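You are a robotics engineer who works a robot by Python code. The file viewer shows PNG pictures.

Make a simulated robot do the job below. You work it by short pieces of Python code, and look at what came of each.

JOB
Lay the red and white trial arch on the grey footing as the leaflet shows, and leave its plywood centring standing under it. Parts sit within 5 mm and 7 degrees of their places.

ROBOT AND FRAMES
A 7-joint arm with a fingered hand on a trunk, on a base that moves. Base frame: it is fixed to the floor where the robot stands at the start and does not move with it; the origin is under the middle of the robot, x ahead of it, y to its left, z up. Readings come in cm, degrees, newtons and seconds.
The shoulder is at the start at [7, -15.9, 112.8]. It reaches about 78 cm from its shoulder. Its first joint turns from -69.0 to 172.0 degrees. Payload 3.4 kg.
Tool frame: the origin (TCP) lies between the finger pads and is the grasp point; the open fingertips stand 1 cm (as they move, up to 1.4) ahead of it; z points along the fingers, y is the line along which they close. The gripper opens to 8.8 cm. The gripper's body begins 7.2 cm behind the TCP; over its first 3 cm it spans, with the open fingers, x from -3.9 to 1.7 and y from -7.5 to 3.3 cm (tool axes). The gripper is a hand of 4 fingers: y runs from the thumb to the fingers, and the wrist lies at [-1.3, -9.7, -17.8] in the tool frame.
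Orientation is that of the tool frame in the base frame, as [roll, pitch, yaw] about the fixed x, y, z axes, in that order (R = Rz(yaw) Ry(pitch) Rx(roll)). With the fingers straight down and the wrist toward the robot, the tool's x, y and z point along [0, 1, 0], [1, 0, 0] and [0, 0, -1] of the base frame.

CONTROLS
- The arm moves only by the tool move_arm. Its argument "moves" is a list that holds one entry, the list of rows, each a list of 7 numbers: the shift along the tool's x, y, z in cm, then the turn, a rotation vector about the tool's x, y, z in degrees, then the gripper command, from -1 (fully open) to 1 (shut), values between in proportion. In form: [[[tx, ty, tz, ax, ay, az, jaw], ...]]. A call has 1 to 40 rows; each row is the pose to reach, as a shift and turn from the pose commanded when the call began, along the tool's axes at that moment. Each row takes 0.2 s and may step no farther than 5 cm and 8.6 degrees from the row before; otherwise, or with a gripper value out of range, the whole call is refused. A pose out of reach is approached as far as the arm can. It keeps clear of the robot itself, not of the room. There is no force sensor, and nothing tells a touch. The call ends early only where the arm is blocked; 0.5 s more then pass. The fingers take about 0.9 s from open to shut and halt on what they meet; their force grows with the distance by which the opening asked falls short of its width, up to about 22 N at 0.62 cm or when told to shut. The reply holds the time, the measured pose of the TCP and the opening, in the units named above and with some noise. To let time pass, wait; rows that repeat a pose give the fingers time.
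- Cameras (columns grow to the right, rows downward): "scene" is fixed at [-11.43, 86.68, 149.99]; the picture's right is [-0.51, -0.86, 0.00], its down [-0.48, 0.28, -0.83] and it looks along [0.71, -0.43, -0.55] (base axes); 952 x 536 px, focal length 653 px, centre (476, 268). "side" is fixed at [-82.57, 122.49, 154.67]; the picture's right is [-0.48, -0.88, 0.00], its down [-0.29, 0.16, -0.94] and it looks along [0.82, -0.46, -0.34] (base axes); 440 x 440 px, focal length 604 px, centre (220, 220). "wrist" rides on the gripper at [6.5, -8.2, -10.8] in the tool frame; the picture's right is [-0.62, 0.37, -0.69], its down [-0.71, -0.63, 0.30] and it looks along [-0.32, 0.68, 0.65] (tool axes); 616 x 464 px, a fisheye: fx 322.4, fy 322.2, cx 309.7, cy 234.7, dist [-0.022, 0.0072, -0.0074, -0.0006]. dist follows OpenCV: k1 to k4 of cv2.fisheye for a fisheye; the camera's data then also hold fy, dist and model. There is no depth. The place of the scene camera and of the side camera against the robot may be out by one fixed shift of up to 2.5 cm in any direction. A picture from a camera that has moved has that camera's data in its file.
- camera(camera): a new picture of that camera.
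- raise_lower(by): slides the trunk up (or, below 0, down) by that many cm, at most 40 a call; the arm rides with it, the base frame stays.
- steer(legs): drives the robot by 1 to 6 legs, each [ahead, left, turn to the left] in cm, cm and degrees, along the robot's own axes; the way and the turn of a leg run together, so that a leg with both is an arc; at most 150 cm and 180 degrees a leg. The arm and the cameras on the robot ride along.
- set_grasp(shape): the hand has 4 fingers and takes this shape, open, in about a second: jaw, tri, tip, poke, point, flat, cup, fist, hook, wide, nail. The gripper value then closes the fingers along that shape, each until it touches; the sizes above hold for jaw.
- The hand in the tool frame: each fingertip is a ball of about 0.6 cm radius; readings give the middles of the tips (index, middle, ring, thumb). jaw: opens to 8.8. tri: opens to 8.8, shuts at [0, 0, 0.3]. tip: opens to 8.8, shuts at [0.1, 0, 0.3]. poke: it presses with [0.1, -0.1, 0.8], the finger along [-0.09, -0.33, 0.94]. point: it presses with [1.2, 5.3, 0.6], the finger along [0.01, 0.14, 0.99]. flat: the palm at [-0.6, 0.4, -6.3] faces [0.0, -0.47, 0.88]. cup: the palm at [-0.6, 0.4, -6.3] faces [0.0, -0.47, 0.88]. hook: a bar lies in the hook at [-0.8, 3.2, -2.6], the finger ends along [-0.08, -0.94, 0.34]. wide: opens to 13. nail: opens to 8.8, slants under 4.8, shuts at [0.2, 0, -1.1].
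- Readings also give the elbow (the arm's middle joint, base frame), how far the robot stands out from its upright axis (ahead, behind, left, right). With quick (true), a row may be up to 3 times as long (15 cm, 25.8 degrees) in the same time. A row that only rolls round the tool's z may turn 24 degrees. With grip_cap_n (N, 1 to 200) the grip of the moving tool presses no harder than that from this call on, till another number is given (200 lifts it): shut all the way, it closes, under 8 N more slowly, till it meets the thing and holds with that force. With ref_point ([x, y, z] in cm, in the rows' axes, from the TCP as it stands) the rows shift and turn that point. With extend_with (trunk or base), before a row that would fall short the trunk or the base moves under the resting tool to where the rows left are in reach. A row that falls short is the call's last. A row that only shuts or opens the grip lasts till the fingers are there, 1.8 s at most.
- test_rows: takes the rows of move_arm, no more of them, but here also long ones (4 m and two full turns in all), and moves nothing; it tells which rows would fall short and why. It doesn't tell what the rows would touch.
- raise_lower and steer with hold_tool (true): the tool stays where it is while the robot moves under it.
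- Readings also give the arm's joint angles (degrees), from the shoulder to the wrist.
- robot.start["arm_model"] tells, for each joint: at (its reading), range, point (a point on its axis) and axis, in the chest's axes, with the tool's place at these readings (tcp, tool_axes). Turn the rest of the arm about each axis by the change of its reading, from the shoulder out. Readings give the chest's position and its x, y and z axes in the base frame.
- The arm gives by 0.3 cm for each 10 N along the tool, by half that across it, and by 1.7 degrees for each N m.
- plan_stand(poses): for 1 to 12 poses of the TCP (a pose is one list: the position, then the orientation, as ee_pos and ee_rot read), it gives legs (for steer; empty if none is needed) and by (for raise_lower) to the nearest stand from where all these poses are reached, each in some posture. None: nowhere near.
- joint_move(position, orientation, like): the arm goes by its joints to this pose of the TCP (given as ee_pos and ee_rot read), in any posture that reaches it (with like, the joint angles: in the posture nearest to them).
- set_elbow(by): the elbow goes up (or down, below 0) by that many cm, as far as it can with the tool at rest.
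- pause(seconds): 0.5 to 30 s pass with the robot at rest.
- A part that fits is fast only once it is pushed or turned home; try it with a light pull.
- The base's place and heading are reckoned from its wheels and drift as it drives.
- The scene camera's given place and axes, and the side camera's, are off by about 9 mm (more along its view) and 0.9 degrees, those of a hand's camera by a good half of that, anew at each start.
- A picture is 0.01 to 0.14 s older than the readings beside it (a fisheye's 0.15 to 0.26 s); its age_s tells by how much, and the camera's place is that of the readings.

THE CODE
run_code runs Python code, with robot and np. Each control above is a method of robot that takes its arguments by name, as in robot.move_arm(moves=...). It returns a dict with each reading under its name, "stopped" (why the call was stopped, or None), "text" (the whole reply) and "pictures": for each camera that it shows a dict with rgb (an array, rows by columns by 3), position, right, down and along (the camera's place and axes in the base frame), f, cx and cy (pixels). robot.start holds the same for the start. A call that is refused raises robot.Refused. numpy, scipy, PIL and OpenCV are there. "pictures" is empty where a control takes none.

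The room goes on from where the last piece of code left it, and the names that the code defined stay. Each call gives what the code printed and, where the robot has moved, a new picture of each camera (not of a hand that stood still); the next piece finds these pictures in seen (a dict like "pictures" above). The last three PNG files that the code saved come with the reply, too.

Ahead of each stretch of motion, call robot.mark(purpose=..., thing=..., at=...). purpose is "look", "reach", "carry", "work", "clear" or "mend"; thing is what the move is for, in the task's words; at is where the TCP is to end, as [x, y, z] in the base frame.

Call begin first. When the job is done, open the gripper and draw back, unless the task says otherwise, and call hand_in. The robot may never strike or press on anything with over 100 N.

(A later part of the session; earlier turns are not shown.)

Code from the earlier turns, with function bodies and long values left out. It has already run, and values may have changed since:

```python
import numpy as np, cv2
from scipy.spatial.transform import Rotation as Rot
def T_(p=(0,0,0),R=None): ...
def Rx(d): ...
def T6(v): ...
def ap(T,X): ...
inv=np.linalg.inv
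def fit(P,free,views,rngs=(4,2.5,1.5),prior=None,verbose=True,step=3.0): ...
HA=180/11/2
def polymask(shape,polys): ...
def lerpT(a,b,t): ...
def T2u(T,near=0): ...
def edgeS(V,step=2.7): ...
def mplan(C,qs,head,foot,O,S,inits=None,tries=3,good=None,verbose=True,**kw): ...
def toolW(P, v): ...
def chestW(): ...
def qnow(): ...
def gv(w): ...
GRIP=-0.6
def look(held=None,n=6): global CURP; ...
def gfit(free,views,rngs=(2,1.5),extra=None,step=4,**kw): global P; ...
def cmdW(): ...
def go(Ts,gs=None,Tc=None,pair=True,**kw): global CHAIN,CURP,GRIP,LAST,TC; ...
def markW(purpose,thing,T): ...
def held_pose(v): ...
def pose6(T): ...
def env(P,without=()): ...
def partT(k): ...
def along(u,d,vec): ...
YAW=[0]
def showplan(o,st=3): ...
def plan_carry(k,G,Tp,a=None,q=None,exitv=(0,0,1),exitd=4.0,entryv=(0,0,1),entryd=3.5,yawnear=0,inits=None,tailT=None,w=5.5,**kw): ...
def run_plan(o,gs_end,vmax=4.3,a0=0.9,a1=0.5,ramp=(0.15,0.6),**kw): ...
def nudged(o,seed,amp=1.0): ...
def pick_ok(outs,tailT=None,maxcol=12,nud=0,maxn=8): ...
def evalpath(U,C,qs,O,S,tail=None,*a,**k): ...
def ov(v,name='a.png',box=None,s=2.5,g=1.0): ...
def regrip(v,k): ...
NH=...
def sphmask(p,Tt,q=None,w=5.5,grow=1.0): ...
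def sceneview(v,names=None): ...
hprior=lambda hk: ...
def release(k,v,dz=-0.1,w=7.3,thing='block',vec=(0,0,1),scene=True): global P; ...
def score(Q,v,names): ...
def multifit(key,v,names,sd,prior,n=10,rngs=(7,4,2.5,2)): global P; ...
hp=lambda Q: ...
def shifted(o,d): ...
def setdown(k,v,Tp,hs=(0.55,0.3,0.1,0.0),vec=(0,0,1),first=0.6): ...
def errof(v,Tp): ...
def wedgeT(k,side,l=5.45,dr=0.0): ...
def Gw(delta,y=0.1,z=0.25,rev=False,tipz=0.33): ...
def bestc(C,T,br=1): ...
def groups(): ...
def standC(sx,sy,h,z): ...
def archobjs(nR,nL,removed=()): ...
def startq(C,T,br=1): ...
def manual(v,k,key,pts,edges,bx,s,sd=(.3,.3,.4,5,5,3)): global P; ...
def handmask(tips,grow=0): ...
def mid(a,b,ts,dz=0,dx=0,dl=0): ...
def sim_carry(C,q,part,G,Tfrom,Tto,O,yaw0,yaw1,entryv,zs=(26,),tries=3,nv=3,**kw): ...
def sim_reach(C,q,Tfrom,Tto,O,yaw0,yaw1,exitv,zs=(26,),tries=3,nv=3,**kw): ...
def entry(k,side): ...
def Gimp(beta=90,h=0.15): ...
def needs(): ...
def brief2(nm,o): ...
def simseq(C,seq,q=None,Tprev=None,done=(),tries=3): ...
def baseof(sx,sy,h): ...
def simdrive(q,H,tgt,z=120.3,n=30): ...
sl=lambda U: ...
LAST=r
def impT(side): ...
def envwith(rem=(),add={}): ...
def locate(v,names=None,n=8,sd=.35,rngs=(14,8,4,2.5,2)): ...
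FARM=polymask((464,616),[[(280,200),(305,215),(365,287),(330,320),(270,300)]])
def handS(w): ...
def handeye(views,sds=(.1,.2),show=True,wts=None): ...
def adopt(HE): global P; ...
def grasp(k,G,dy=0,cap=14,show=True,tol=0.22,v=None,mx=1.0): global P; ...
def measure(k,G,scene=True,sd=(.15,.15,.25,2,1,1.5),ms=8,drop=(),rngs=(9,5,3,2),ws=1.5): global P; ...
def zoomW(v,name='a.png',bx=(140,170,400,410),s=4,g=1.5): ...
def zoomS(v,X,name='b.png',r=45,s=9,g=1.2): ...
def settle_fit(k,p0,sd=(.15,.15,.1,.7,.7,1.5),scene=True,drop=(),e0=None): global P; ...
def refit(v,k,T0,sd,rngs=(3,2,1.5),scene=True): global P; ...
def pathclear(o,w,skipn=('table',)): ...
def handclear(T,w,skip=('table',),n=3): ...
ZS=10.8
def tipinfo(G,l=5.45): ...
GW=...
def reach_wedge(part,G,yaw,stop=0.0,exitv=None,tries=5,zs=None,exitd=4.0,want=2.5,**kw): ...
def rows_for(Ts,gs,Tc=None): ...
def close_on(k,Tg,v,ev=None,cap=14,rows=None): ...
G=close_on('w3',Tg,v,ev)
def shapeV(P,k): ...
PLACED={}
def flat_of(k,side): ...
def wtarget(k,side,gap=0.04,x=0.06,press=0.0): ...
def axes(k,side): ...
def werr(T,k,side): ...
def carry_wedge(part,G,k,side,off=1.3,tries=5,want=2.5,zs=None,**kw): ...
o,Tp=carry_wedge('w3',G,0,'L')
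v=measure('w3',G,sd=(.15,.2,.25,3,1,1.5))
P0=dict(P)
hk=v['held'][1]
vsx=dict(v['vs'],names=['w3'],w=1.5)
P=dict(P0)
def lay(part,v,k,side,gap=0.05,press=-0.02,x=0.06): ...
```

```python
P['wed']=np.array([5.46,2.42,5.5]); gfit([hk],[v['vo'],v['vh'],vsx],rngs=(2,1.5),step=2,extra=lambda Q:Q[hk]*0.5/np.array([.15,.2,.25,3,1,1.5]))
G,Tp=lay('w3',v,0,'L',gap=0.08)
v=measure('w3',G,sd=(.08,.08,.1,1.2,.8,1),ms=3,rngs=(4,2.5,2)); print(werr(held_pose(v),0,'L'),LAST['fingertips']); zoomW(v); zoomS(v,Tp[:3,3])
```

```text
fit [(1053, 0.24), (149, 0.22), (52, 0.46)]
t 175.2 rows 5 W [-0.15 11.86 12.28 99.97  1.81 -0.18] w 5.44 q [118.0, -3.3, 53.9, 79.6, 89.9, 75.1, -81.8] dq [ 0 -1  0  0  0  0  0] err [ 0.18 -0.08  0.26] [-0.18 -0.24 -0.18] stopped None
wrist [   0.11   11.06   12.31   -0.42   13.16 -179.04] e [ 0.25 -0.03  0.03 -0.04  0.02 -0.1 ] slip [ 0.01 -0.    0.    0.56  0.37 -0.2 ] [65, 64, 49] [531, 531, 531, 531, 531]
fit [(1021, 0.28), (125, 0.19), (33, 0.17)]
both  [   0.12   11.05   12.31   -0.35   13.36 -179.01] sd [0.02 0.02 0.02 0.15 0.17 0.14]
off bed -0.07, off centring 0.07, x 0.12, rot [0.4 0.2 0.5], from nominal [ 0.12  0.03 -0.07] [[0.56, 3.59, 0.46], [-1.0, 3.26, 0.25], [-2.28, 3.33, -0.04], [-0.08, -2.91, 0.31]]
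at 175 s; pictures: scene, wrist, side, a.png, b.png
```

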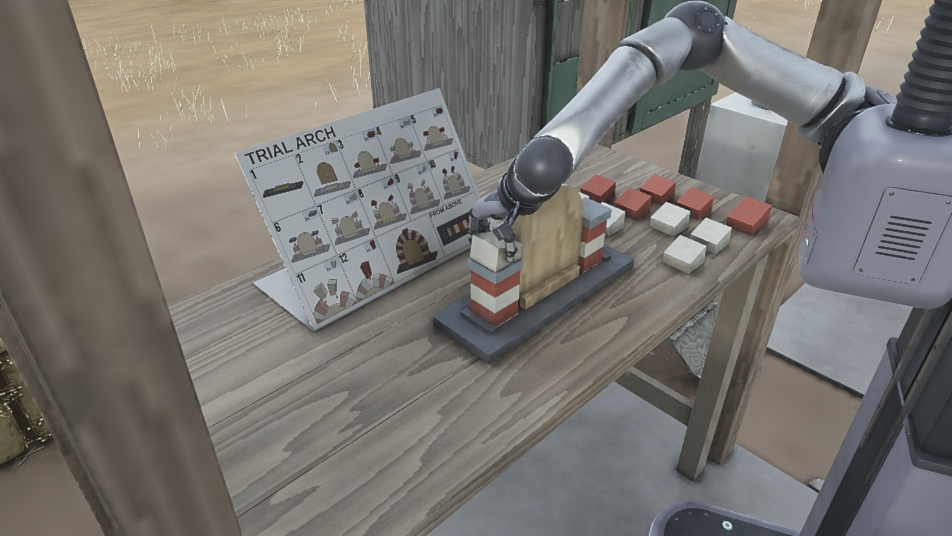

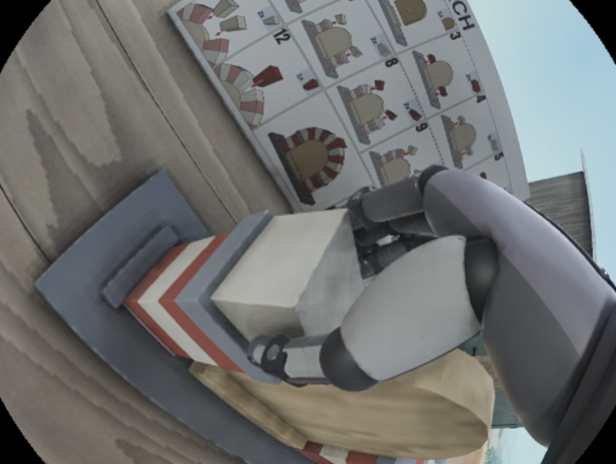

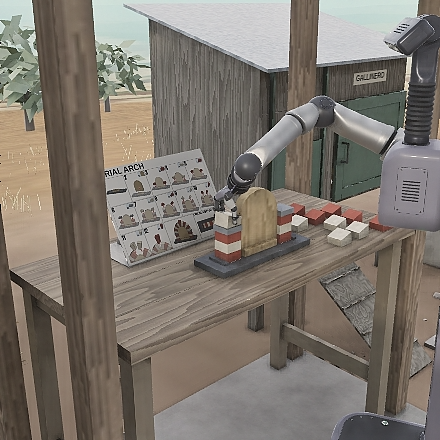

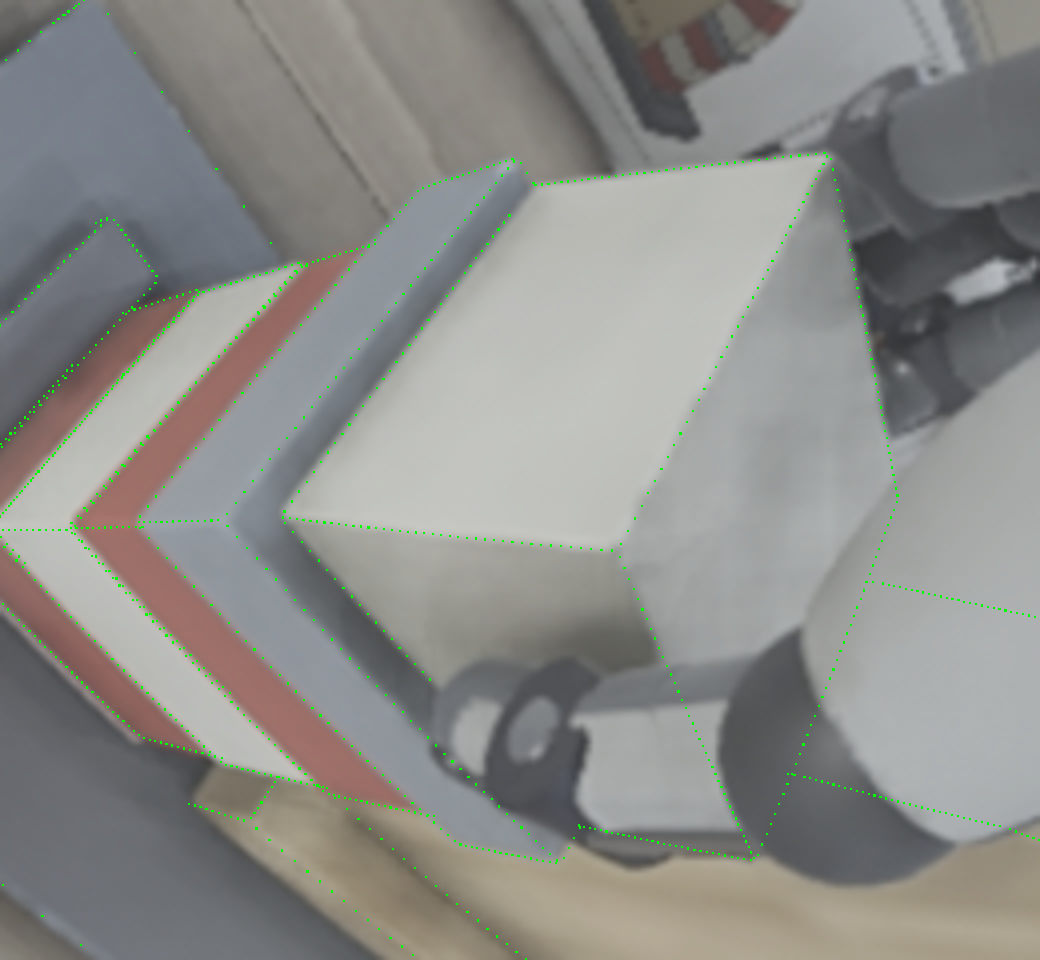

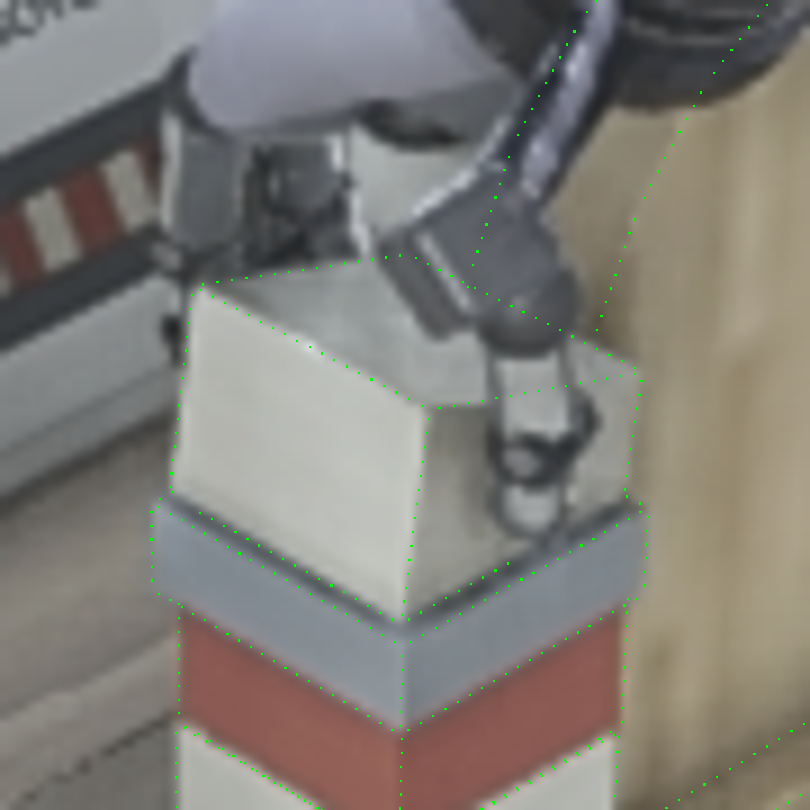

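```python
def finish(part,v,k,side,thing,w=7.2):
    e0=P[v['ek']]; p0=release(part,v,dz=0,w=w,thing=thing); v=settle_fit(part,p0,e0=e0,sd=(.15,.15,.15,1.5,.7,1.5))
    print('free :',werr(partT(part),k,side)); T=partT(part); Tq=wtarget(k,side,0,T[0,3]); nb,ab=axes(k,side); T0_=T_(ab*((T[:3,3]-Tq[:3,3])@ab))@Tq
    refit(v,part,T0_,(.15,.1,.05,.25,.15,1.0)); print('tied :',werr(partT(part),k,side)); PLACED[k,side]=part
    zoomW(v); zoomS(v,T[:3,3]); return v
v=finish('w3',v,0,'L','white wedge')
YAW[0]=1.8; o,Tg,ev=reach_wedge('w2',GW[0,'R'],0,stop=0,exitv=(0,.2,1),exitd=4.0,tries=5,want=2.8); showplan(o)
```

```text
t 176.8 rows 1 W [ -0.19  11.83  12.33 100.03   1.82  -0.11] w 7.39 q [118.0, -3.3, 53.8, 79.8, 89.9, 75.1, -81.7] dq [0 0 0 0 0 0 0] err [ 0.12 -0.17  0.13] [-0.12 -0.02  0.06] stopped None
fit [(1007, 0.3), (162, 0.24), (37, 0.25)]
placed w3 [   0.1    11.06   12.34    0.12   13.11 -179.17] moved [-0.16 -0.29 -0.16] [-0.02  0.    0.02] e [ 0.2  -0.01  0.17 -0.09 -0.06 -0.08]
tool [ -0.01  11.66  12.38 100.08   1.81  -0.24]
free : off bed -0.05, off centring 0.08, x 0.10, rot [ 0.2 -0.1  0.3], from nominal [ 0.1   0.03 -0.05]
fit [(996, 0.27), (160, 0.25), (37, 0.22)]
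tied : off bed -0.03, off centring 0.08, x 0.09, rot [ 0.1 -0.1  0.3], from nominal [ 0.09  0.03 -0.03]
w2        cost-L   17 L  58 col 0.0 arm 5.0 body 12.9 margin 17 maxdq 5 [128  78  21 122  36  56 -90] yaw 0
w2        cost-L   18 L  58 col 0.0 arm 5.0 body 12.8 margin 17 maxdq 6 [128  78  22 122  36  56 -91] yaw 0
w2        cost-L   18 L  58 col 0.0 arm 5.0 body 12.7 margin 17 maxdq 6 [129  78  20 122  36  55 -90] yaw 0
w2        cost-L   19 L  59 col 0.0 arm 5.1 body 12.8 margin 18 maxdq 6 [129  78  21 122  36  55 -90] yaw 0
w2        cost-L   20 L  58 col 0.0 arm 5.1 body 12.7 margin 17 maxdq 7 [129  78  21 122  36  55 -90] yaw 0
cost 76 L 58 {'col': 0.0, 'arm': 0.0, 'body': 0.0, 'err': 0.0, 'lim': 2.3, 'end': 1.4, 'jv': 6.9, 'bend': 4.7, 'lean': 0.0} margin 18 arm 5.0 body 12.9 qend [128  78  21 122  36  56 -90]
[-0.1 11.7 12.3 99.9  1.8 -0.4] 0.5 [117  -2  53  80  89  75 -81]
[ 0.6 10.4 18.2 99.   1.8 -1.5] 2.7 [123   2  57  81  93  78 -87]
[ 2.2  5.6 22.1 97.   1.7 -3.9] 3.1 [128  13  58  88  95  78 -92]
[ 3.8 -0.6 23.1 96.1  1.4 -6.2] 3.0 [132  25  56  97  94  77 -96]
[ 5.1 -6.9 21.2 96.   1.2 -7.2] 3.4 [135  37  52 105  90  75 -98]
[  6.2 -12.4  17.8  95.4   1.4  -6.2] 4.0 [136  48  45 112  82  71 -99]
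[  6.6 -17.6  13.7  94.6   1.4  -4.3] 3.4 [137  59  38 119  70  68 -98]
[  6.4 -22.5   9.4  93.9   0.9  -2. ] 4.0 [138  72  30 124  57  66 -99]
[  6.  -26.7   4.4  93.2   0.4  -0. ] 1.8 [ 137   85   24  125   43   63 -102]
[  6.  -26.8  -0.1  93.2   0.4   0. ] 0.6 [128  78  21 122  36  56 -90]
at 177 s; pictures: scene, wrist, side, a.png, b.png
```

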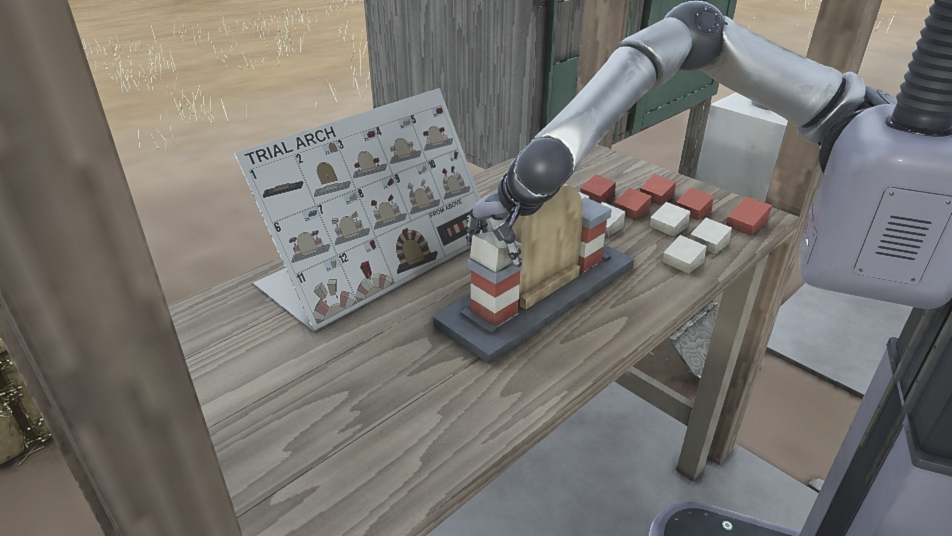

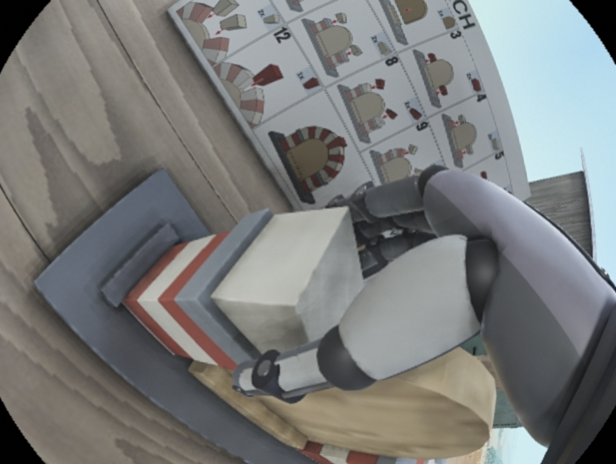

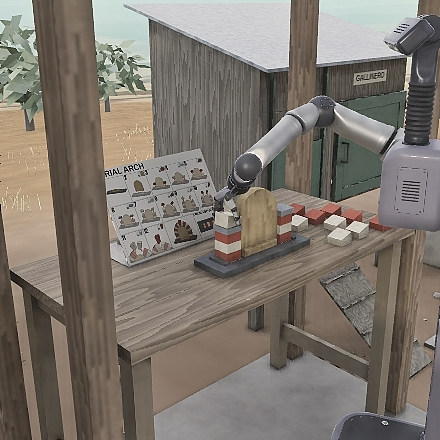

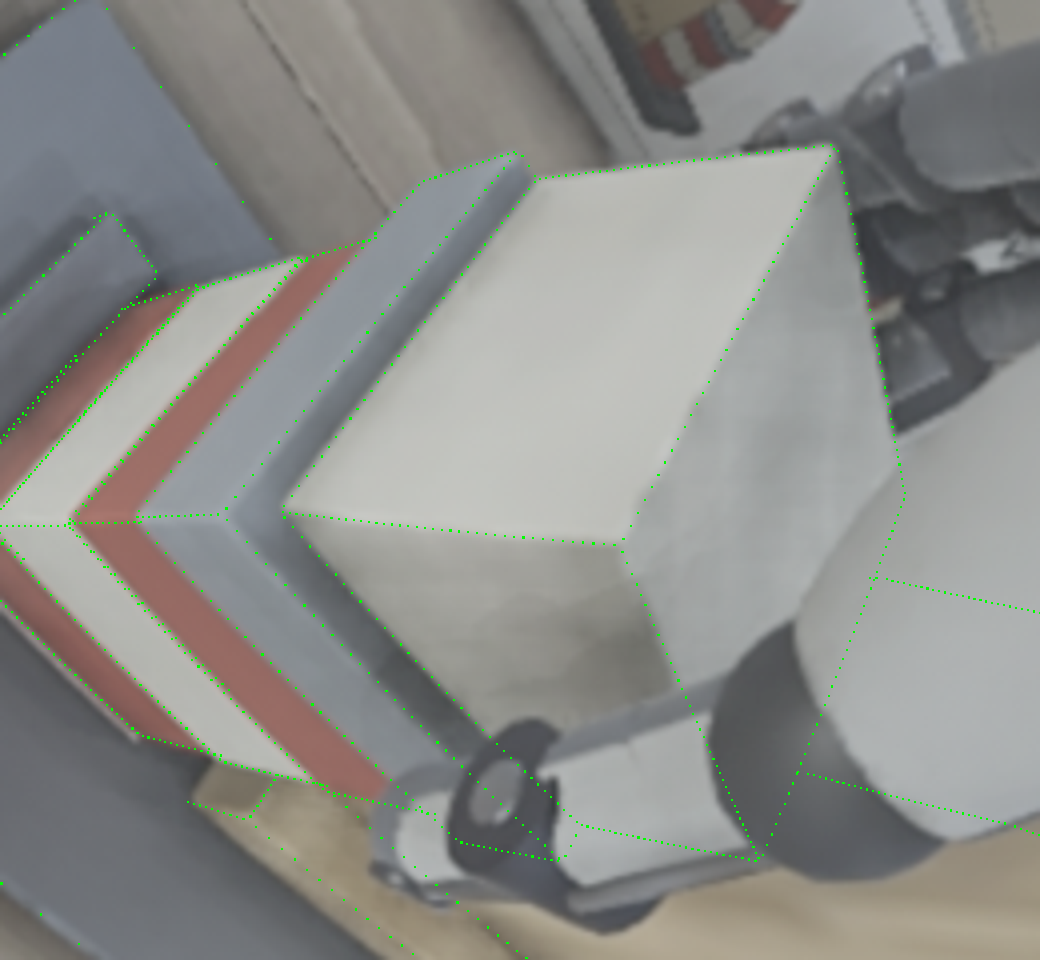

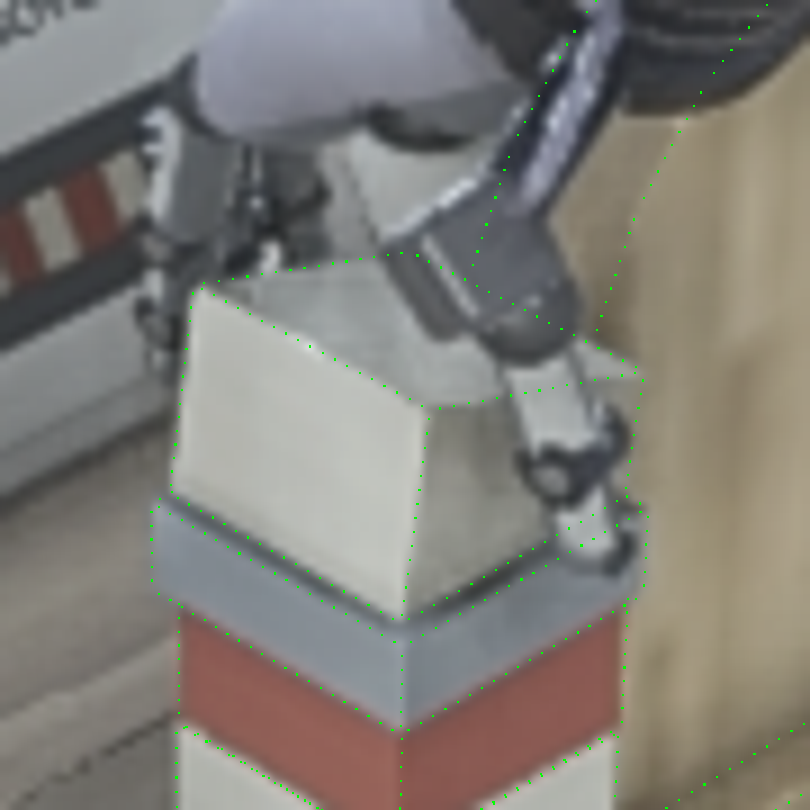

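```python
def grasp(k,G,cap=14,tol=0.2,mx=0.9,v=None):
    global P
    if v is None: v=look(); sc=locate(v); print('e',P[v['ek']],sc[:4])
    grasp.v0=v; Tpart=partT(k); Tn=toolW(P,v); d=(Tpart@G)[:3,3]-Tn[:3,3]; print('trim',d); ov(v,'b.png',s=1.6,g=1.2)
    if np.linalg.norm(d)>mx: raise RuntimeError('large offset, look first')
    if np.linalg.norm(d)>tol:
        Tg=T_(d)@Tn; go([Tg,Tg],[GRIP,1.0],Tc=Tn,grip_cap_n=cap,pair=False)
    else: Tg=Tn; go([Tn],[1.0],Tc=Tn,grip_cap_n=cap,pair=False)
    G0=inv(Tpart)@Tg; NH[0]+=1; hk='h%d'%NH[0]; P[hk]=np.zeros(6); e0=P[v['ek']].copy(); v=look((k,hk,G0)); P[v['ek']]=e0
    vh=dict(v,mask=v['mask']&~FARM); sc=multifit(hk,vh,[k],[.12,.1,.1,.8,.8,1.3],lambda Q:Q[hk]*0.5/np.array([.25,.2,.2,2.0,1.0,2.0]),n=8)
    G1=regrip(v,k); print('held: slip',P[hk],sc,'tips',LAST['fingertips'],'w',LAST['gripper_width']); print('tips y/below/above',*tipinfo(G1,P['keyd'][0] if k=='key' else 5.45)); grasp.v=v; zoomW(v); return G1
markW('reach','white wedge',Tg); run_plan(o,gv(7.4),vmax=4.5)
G=grasp('w2',GW[0,'R'])
o,Tp=carry_wedge('w2',G,0,'R',want=2.6,tries=4); showplan(o)
```

```text
t 181.2 rows 20 W [  5.95 -26.98  -0.07  93.06   0.37  -0.09] w 7.21 q [130.1, 78.0, 21.1, 122.7, 36.9, 56.4, -90.7] dq [1 0 0 0 0 0 0] err [-0.14 -0.03 -0.02] [0.1  0.12 0.05] stopped None
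e [ 0.26 -0.17 -0.32 -0.16 -0.24 -0.  ] [263, 263, 263, 263]
trim [ 0.09  0.04 -0.41]
t 183.3 rows 2 W [  6.03 -26.85  -0.44  93.06   0.35  -0.17] w 4.89 q [128.9, 76.8, 21.2, 122.0, 36.5, 55.5, -89.3] dq [0 0 0 0 0 0 1] err [0.01 0.05 0.35] [-0.19 -0.1  -0.03] stopped None
held: slip [ 0.02  0.02 -0.28  0.44  0.17  1.03] [65, 65, 65, 65, 58, 57, 52, 42] tips [[0.5, 3.21, 0.3], [-1.02, 3.24, 0.33], [-2.38, 3.22, -0.04], [-0.06, -3.08, 0.21]] w 4.89
tips y/below/above [ 0.61 -0.83 -2.23  0.01] [1.29 1.37 1.67 1.38] [1.75 2.08 2.19 1.83]
w2        cost-L   28 L  28 col 0.0 arm 5.3 body 16.6 margin 12 maxdq 5 [134  45  41 129  67  70 -73] yaw 0
w2        cost-L   28 L  28 col 0.0 arm 5.4 body 16.6 margin 12 maxdq 5 [134  45  41 129  67  70 -73] yaw 0
w2        cost-L   28 L  28 col 0.0 arm 5.3 body 16.6 margin 12 maxdq 5 [134  45  41 129  67  70 -73] yaw 0
w2        cost-L   27 L  29 col 0.0 arm 5.4 body 16.6 margin 12 maxdq 5 [134  45  41 129  67  70 -73] yaw 0
cost 56 L 28 {'col': 0.0, 'arm': 0.0, 'body': 0.0, 'err': 0.0, 'lim': 6.2, 'end': 5.2, 'jv': 4.0, 'bend': 5.8, 'lean': 0.0} margin 12 arm 5.3 body 16.6 qend [134  45  41 129  67  70 -73]
[  6.1 -26.8  -0.5  93.2   0.4  -0. ] -0.2 [128  76  21 121  36  55 -88]
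[  6.2 -25.6   5.7  93.5   0.2  -0.8] 3.7 [140  79  23 125  48  63 -99]
[  5.9 -21.8  10.9  94.   -0.2  -2.6] 4.0 [142  68  29 125  61  68 -97]
[  3.7 -17.5  15.1  93.8   0.   -2.6] 2.7 [143  60  36 127  70  72 -92]
[  0.1 -12.7  15.5  92.5   0.9  -0.7] 2.1 [140  50  41 131  71  73 -79]
[  0.1 -11.7  13.6  92.5   0.9  -0.7] 0.8 [136  47  41 130  69  71 -75]
at 183 s; pictures: scene, wrist, side, b.png, a.png
```

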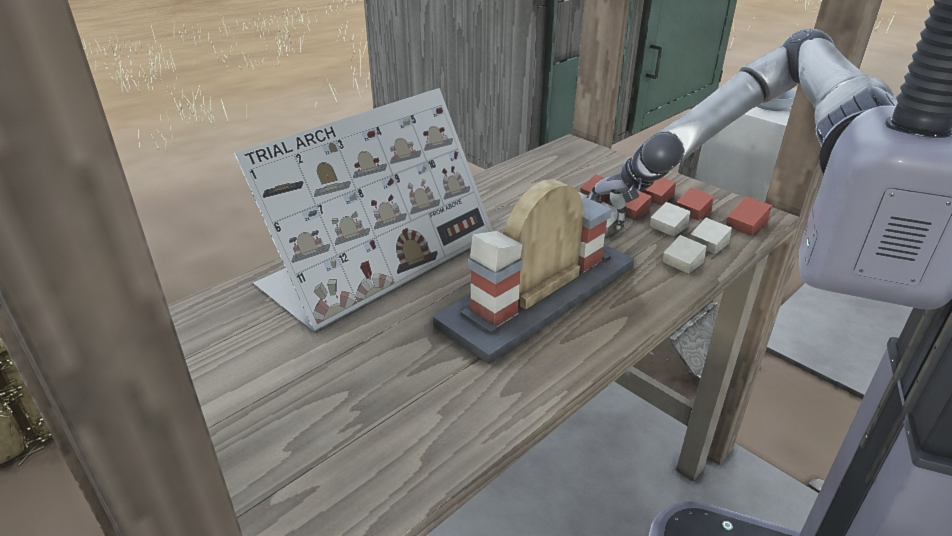

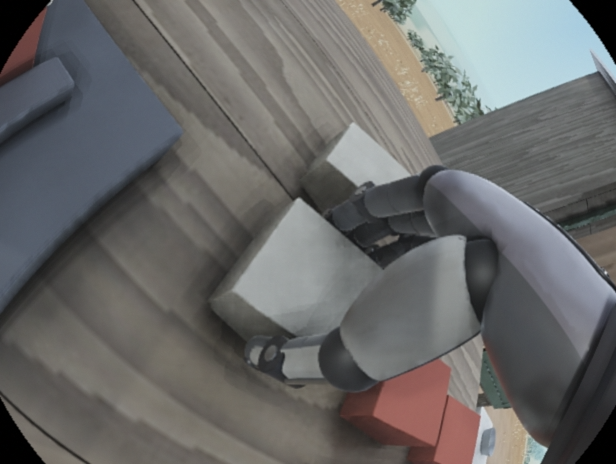

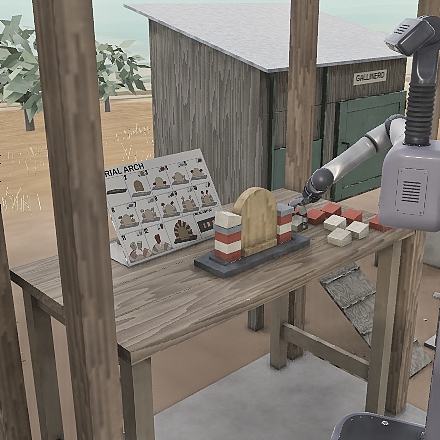

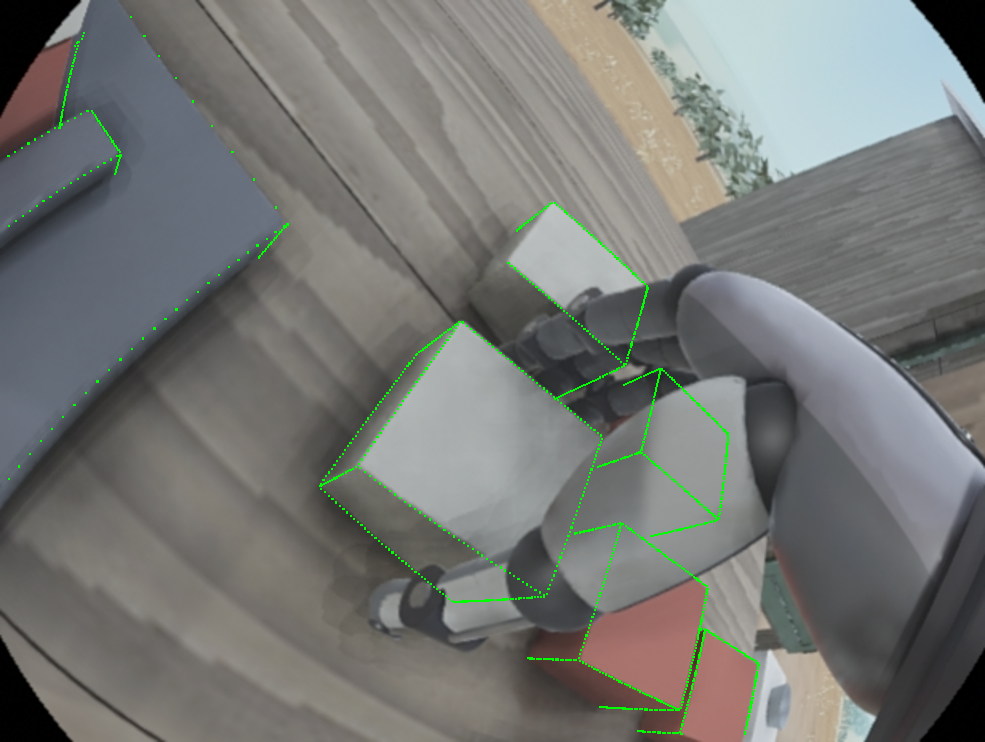

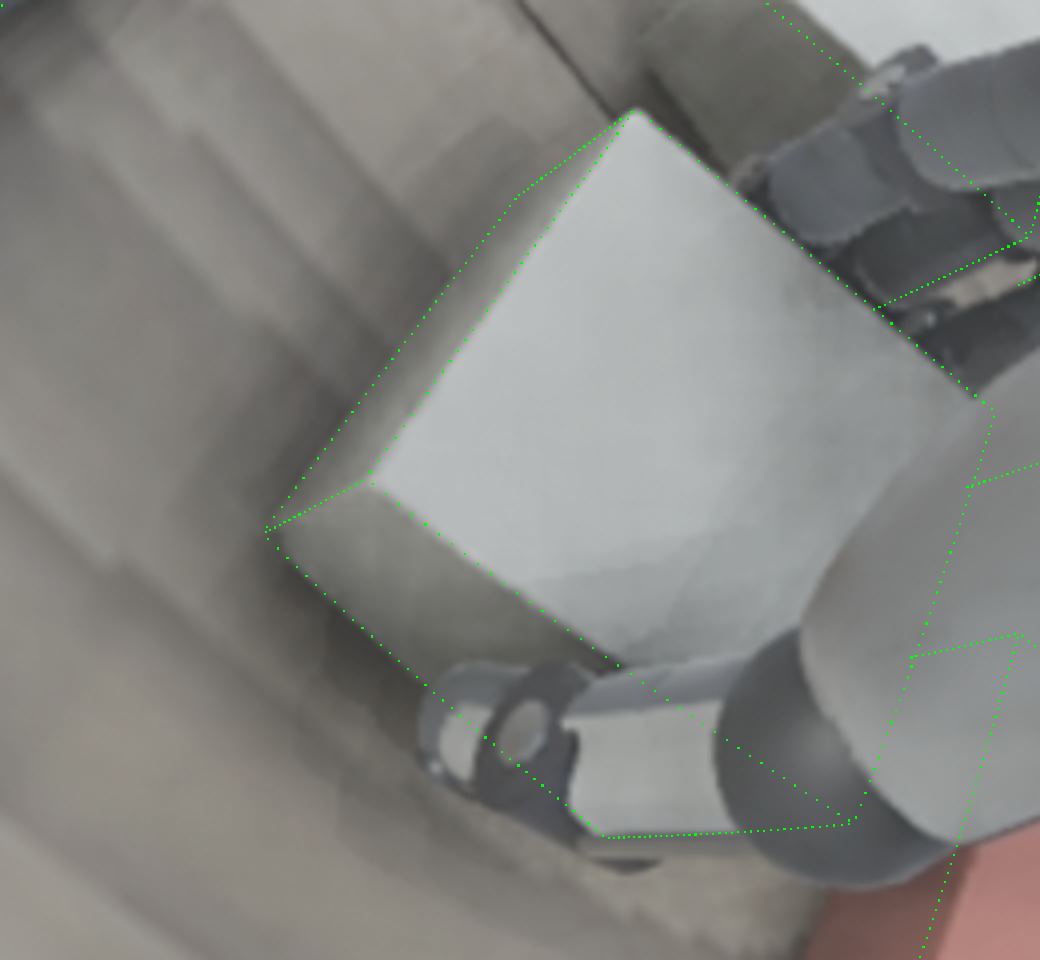

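```python
markW('carry','white wedge',Tp@G); run_plan(o,None,a0=0.7)
v=measure('w2',G,sd=(.15,.2,.25,3,1,1.5)); print(werr(held_pose(v),0,'R'),LAST['fingertips']); zoomW(v); zoomS(v,Tp[:3,3])
```

```text
t 187.0 rows 14 W [  0.12 -11.63  13.7   92.2    1.07  -0.74] w 4.76 q [136.2, 48.5, 42.3, 131.0, 68.5, 71.8, -75.9] dq [0 0 0 0 0 0 0] err [ 0.02  0.04 -0.13] [ 0.05  0.32 -0.18] stopped None
wrist [  0.07 -11.7   13.75  -7.41  -0.69   0.38] e [-0.01  0.07  0.14 -0.01  0.12  0.06] slip [ 0.09 -0.05 -0.21 -0.49  0.66 -0.25] [83, 83, 78, 78, 78, 78, 78, 78] [516, 515, 515, 515, 227]
fit [(951, 0.2), (144, 0.12), (29, 0.38)]
both  [  0.14 -11.76  13.57  -7.12  -0.11   0.44] sd [0.02 0.01 0.03 0.19 0.26 0.1 ]
off bed 1.19, off centring 0.90, x 0.14, rot [ 1.1 -0.1  0.4], from nominal [ 0.14 -0.73  1.19] [[0.5, 3.21, 0.3], [-0.89, 3.21, 0.29], [-2.29, 3.2, -0.06], [0.04, -3.06, 0.26]]
at 187 s; pictures: scene, wrist, side, a.png, b.png
```

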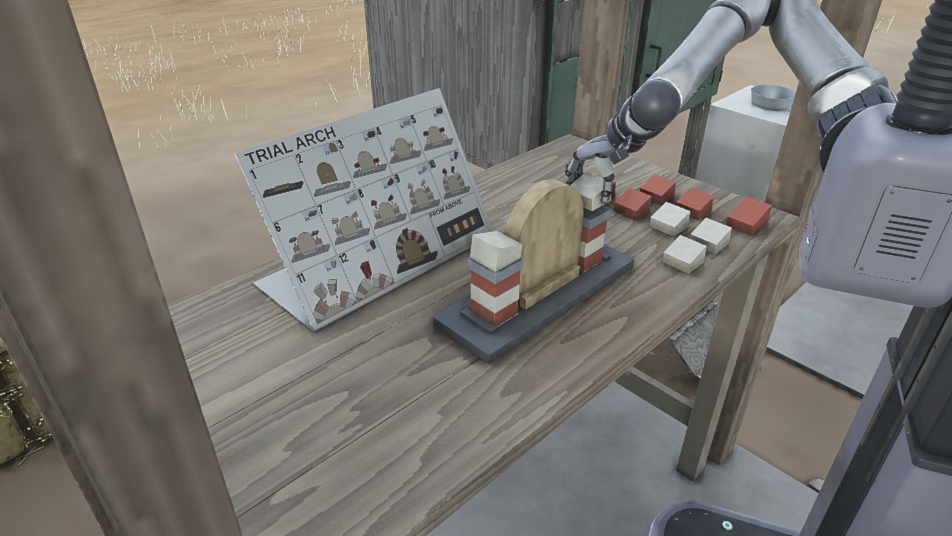

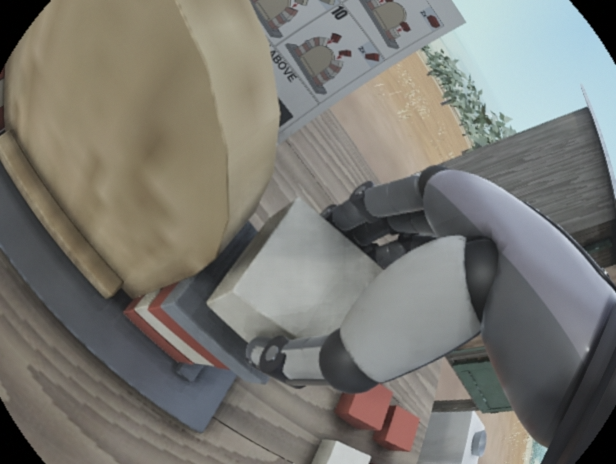

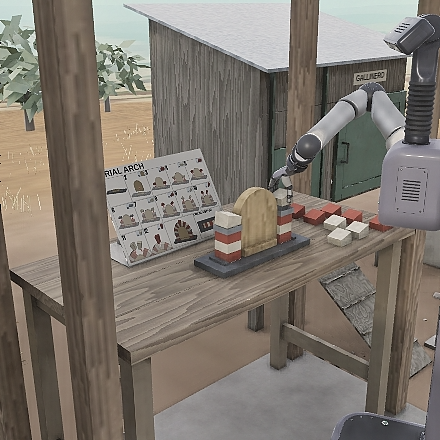

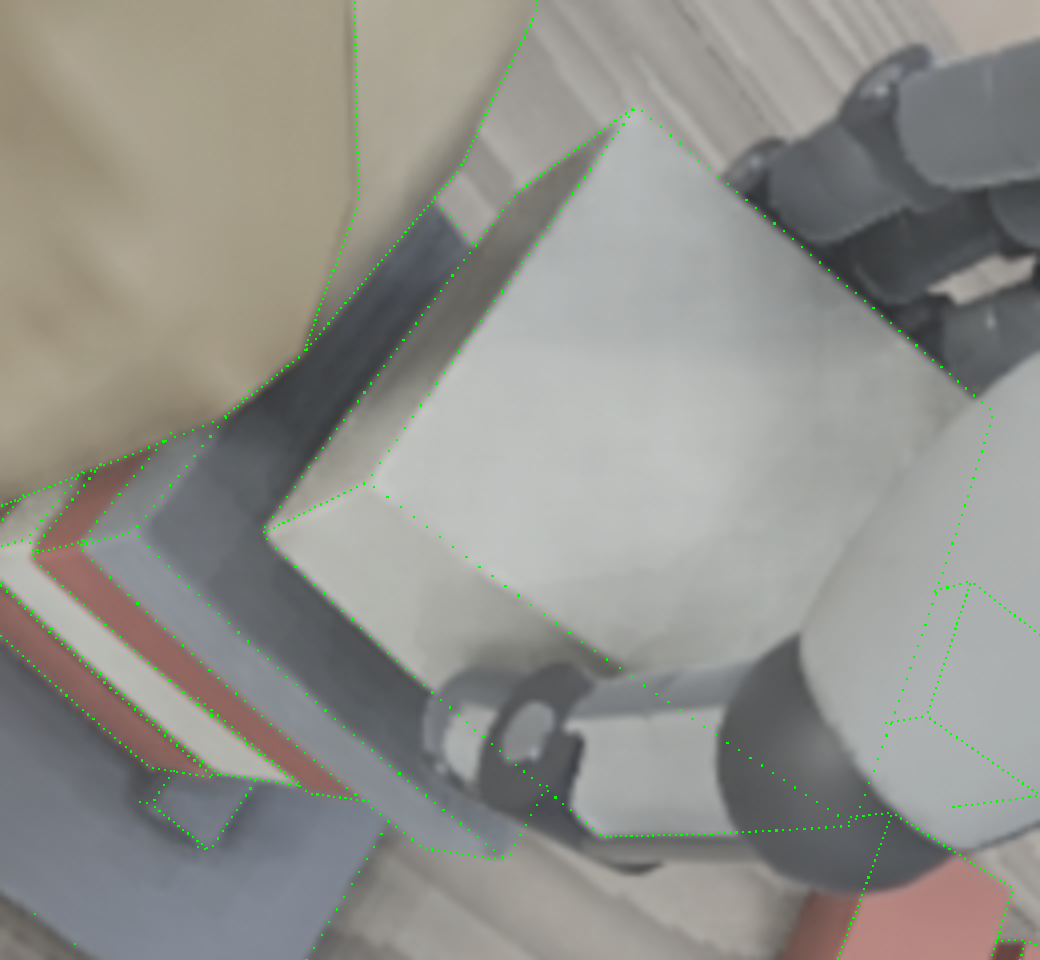

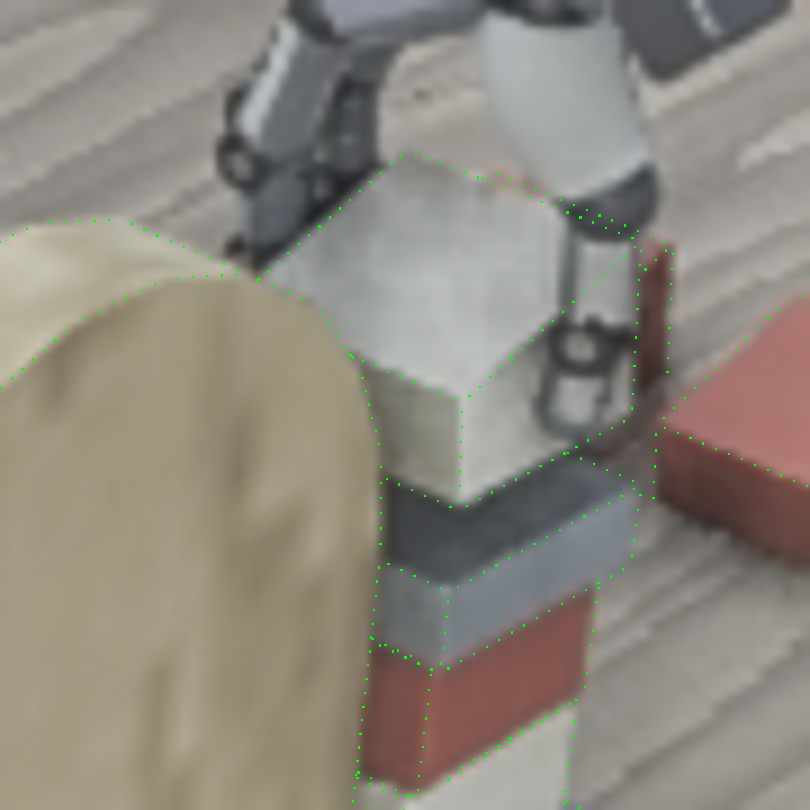

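```python
G,Tp=lay('w2',v,0,'R',gap=0.08,x=0.02)
v=measure('w2',G,sd=(.08,.08,.1,1.2,.8,1),ms=3,rngs=(4,2.5,2)); print(werr(held_pose(v),0,'R'),LAST['fingertips']); zoomW(v); zoomS(v,Tp[:3,3])
```

```text
t 188.2 rows 5 W [ -0.15 -10.97  12.52  93.39   0.47  -0.97] w 4.79 q [133.7, 45.1, 42.6, 129.8, 68.1, 72.0, -73.2] dq [0 0 0 0 0 0 0] err [ 0.11 -0.21 -0.09] [ 0.24 -0.09  0.05] stopped None
wrist [ -0.02 -11.11  12.61  -8.23  -0.63  -1.13] e [0.19 0.02 0.14 0.03 0.19 0.05] slip [ 0.02 -0.06 -0.06 -0.11  0.63  1.06] [48, 48, 26] [516, 516, 515, 515, 515]
fit [(931, 0.2), (111, 0.4), (24, 0.23)]
both  [  0.03 -11.13  12.5   -7.76  -0.61  -1.04] sd [0.02 0.01 0.03 0.32 0.24 0.15]
off bed 0.12, off centring 0.13, x 0.03, rot [ 0.4 -0.7 -1. ], from nominal [ 0.03 -0.11  0.12] [[0.5, 3.21, 0.3], [-0.89, 3.21, 0.29], [-2.28, 3.19, 0.14], [0.1, -3.12, 0.28]]
at 188 s; pictures: scene, wrist, side, a.png, b.png
```

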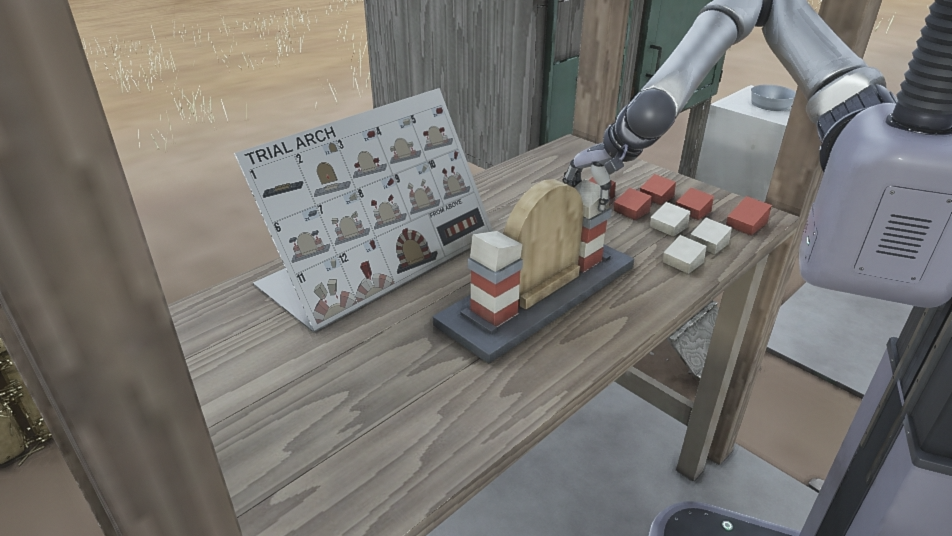

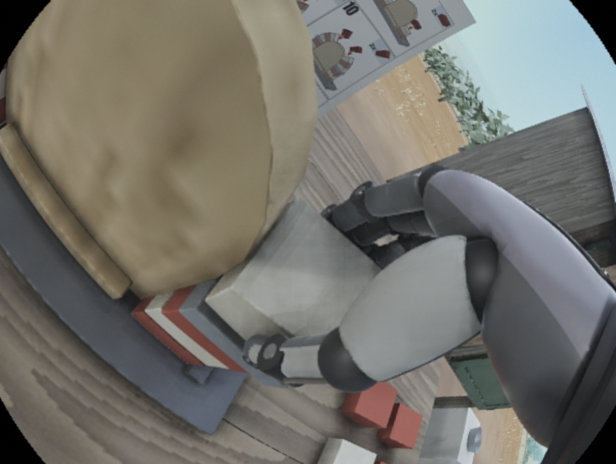

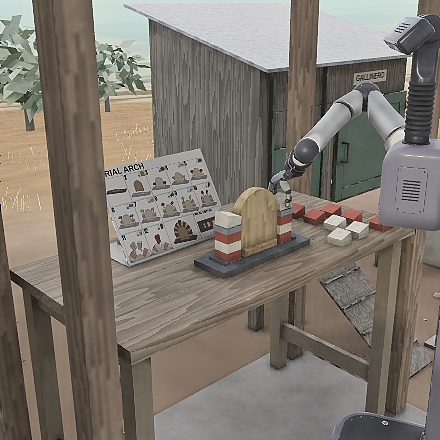

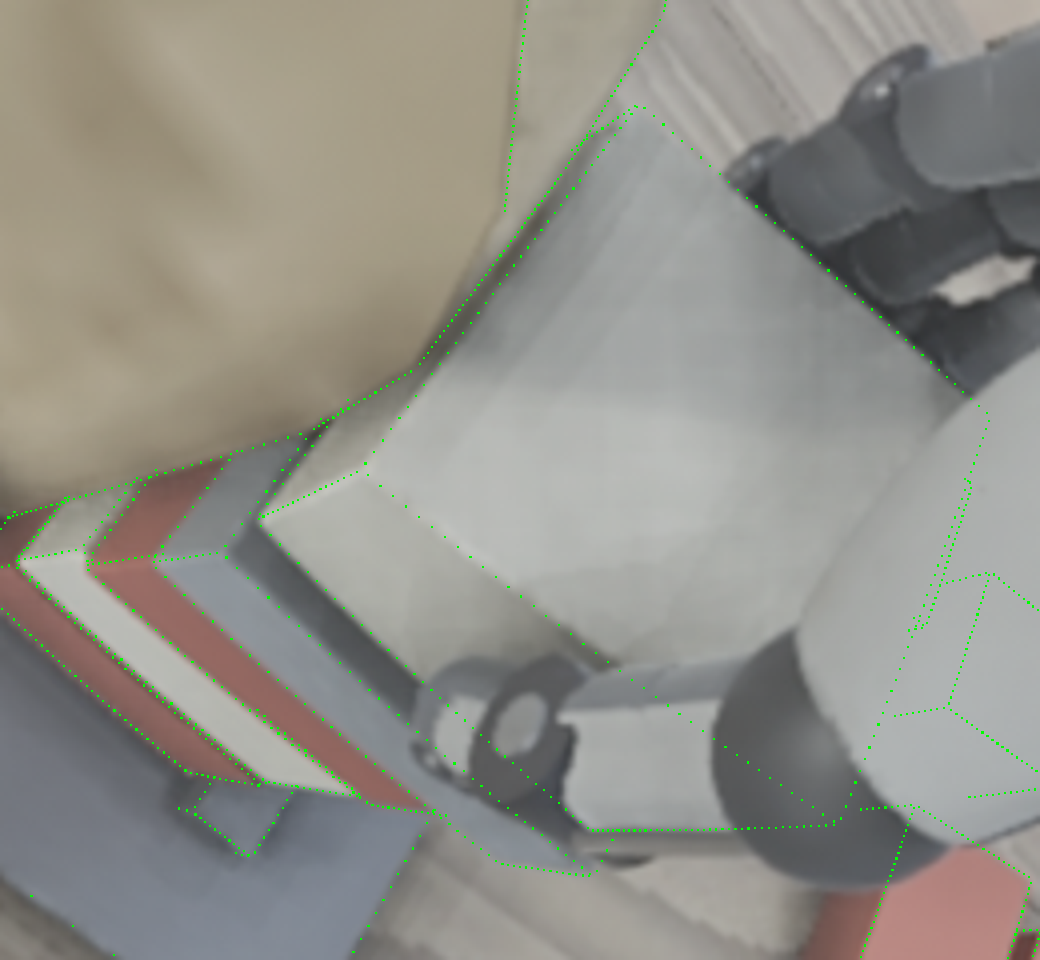

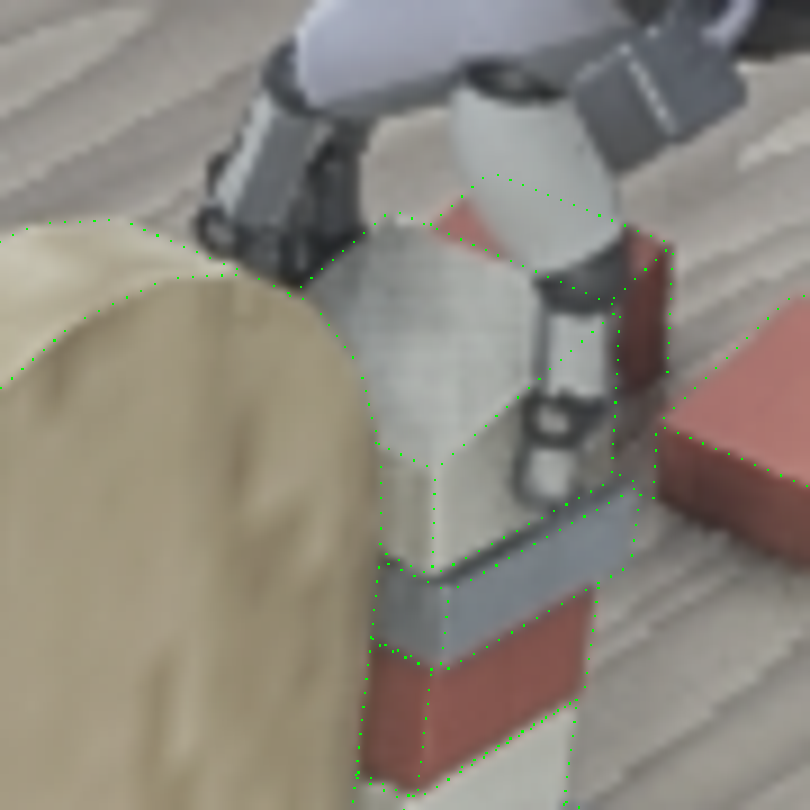

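```python
v=finish('w2',v,0,'R','white wedge')
def checkall(v,keys,sd=(.1,.1,.03,.1,.1,.5)):
    global P
    P0=dict(P); out={}
    for k in keys:
        key=k+'@'; T0_=T6(P0[key]); s_=np.array(sd)
        ex=lambda Q:(lambda D:np.r_[D[:3,3],Rot.from_matrix(D[:3,:3]).as_rotvec(degrees=True)])(inv(T0_)@T6(Q[key]))*0.5/s_
        Q=fit(P0,[key],[dict(v['vo'],names=[k]),dict(v['vs'],names=[k])],rngs=(3,2),step=2,prior=ex,verbose=False); out[k]=np.round(Q[key][:3]-P0[key][:3],2)
    print(out)
checkall(v,['cen','g1','p2','w3','g2'])
```

```text
t 189.5 rows 1 W [ -0.03 -10.99  12.4   93.43   0.46  -0.88] w 7.3 q [133.6, 45.1, 42.5, 129.7, 67.9, 71.8, -73.2] dq [0 0 0 0 0 0 0] err [ 0.18 -0.06  0.19] [ 0.07  0.04 -0.05] stopped None
fit [(931, 0.25), (118, 0.37), (25, 0.32)]
placed w2 [ -0.09 -11.06  12.45  -8.08  -1.13  -1.69] moved [-0.32 -0.56 -0.62] [-0.12  0.07 -0.05] e [0.07 0.04 0.06 0.03 0.11 0.02]
tool [  0.03 -11.09  12.42  93.48   0.44  -0.77]
free : off bed 0.07, off centring 0.05, x -0.09, rot [ 0.1 -1.2 -1.6], from nominal [-0.09 -0.03  0.07]
fit [(912, 0.23), (107, 0.38), (27, 0.28)]
tied : off bed -0.02, off centring 0.01, x -0.04, rot [-0.1 -0.   0.2], from nominal [-0.04 -0.01 -0.02]
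{'cen': array([-0.01,  0.  ,  0.01]), 'g1': array([-0.  ,  0.01,  0.02]), 'p2': array([-0.01,  0.03,  0.01]), 'w3': array([ 0.02, -0.02, -0.  ]), 'g2': array([ 0.05, -0.07,  0.01])}
at 190 s; pictures: scene, wrist, side, a.png, b.png
```

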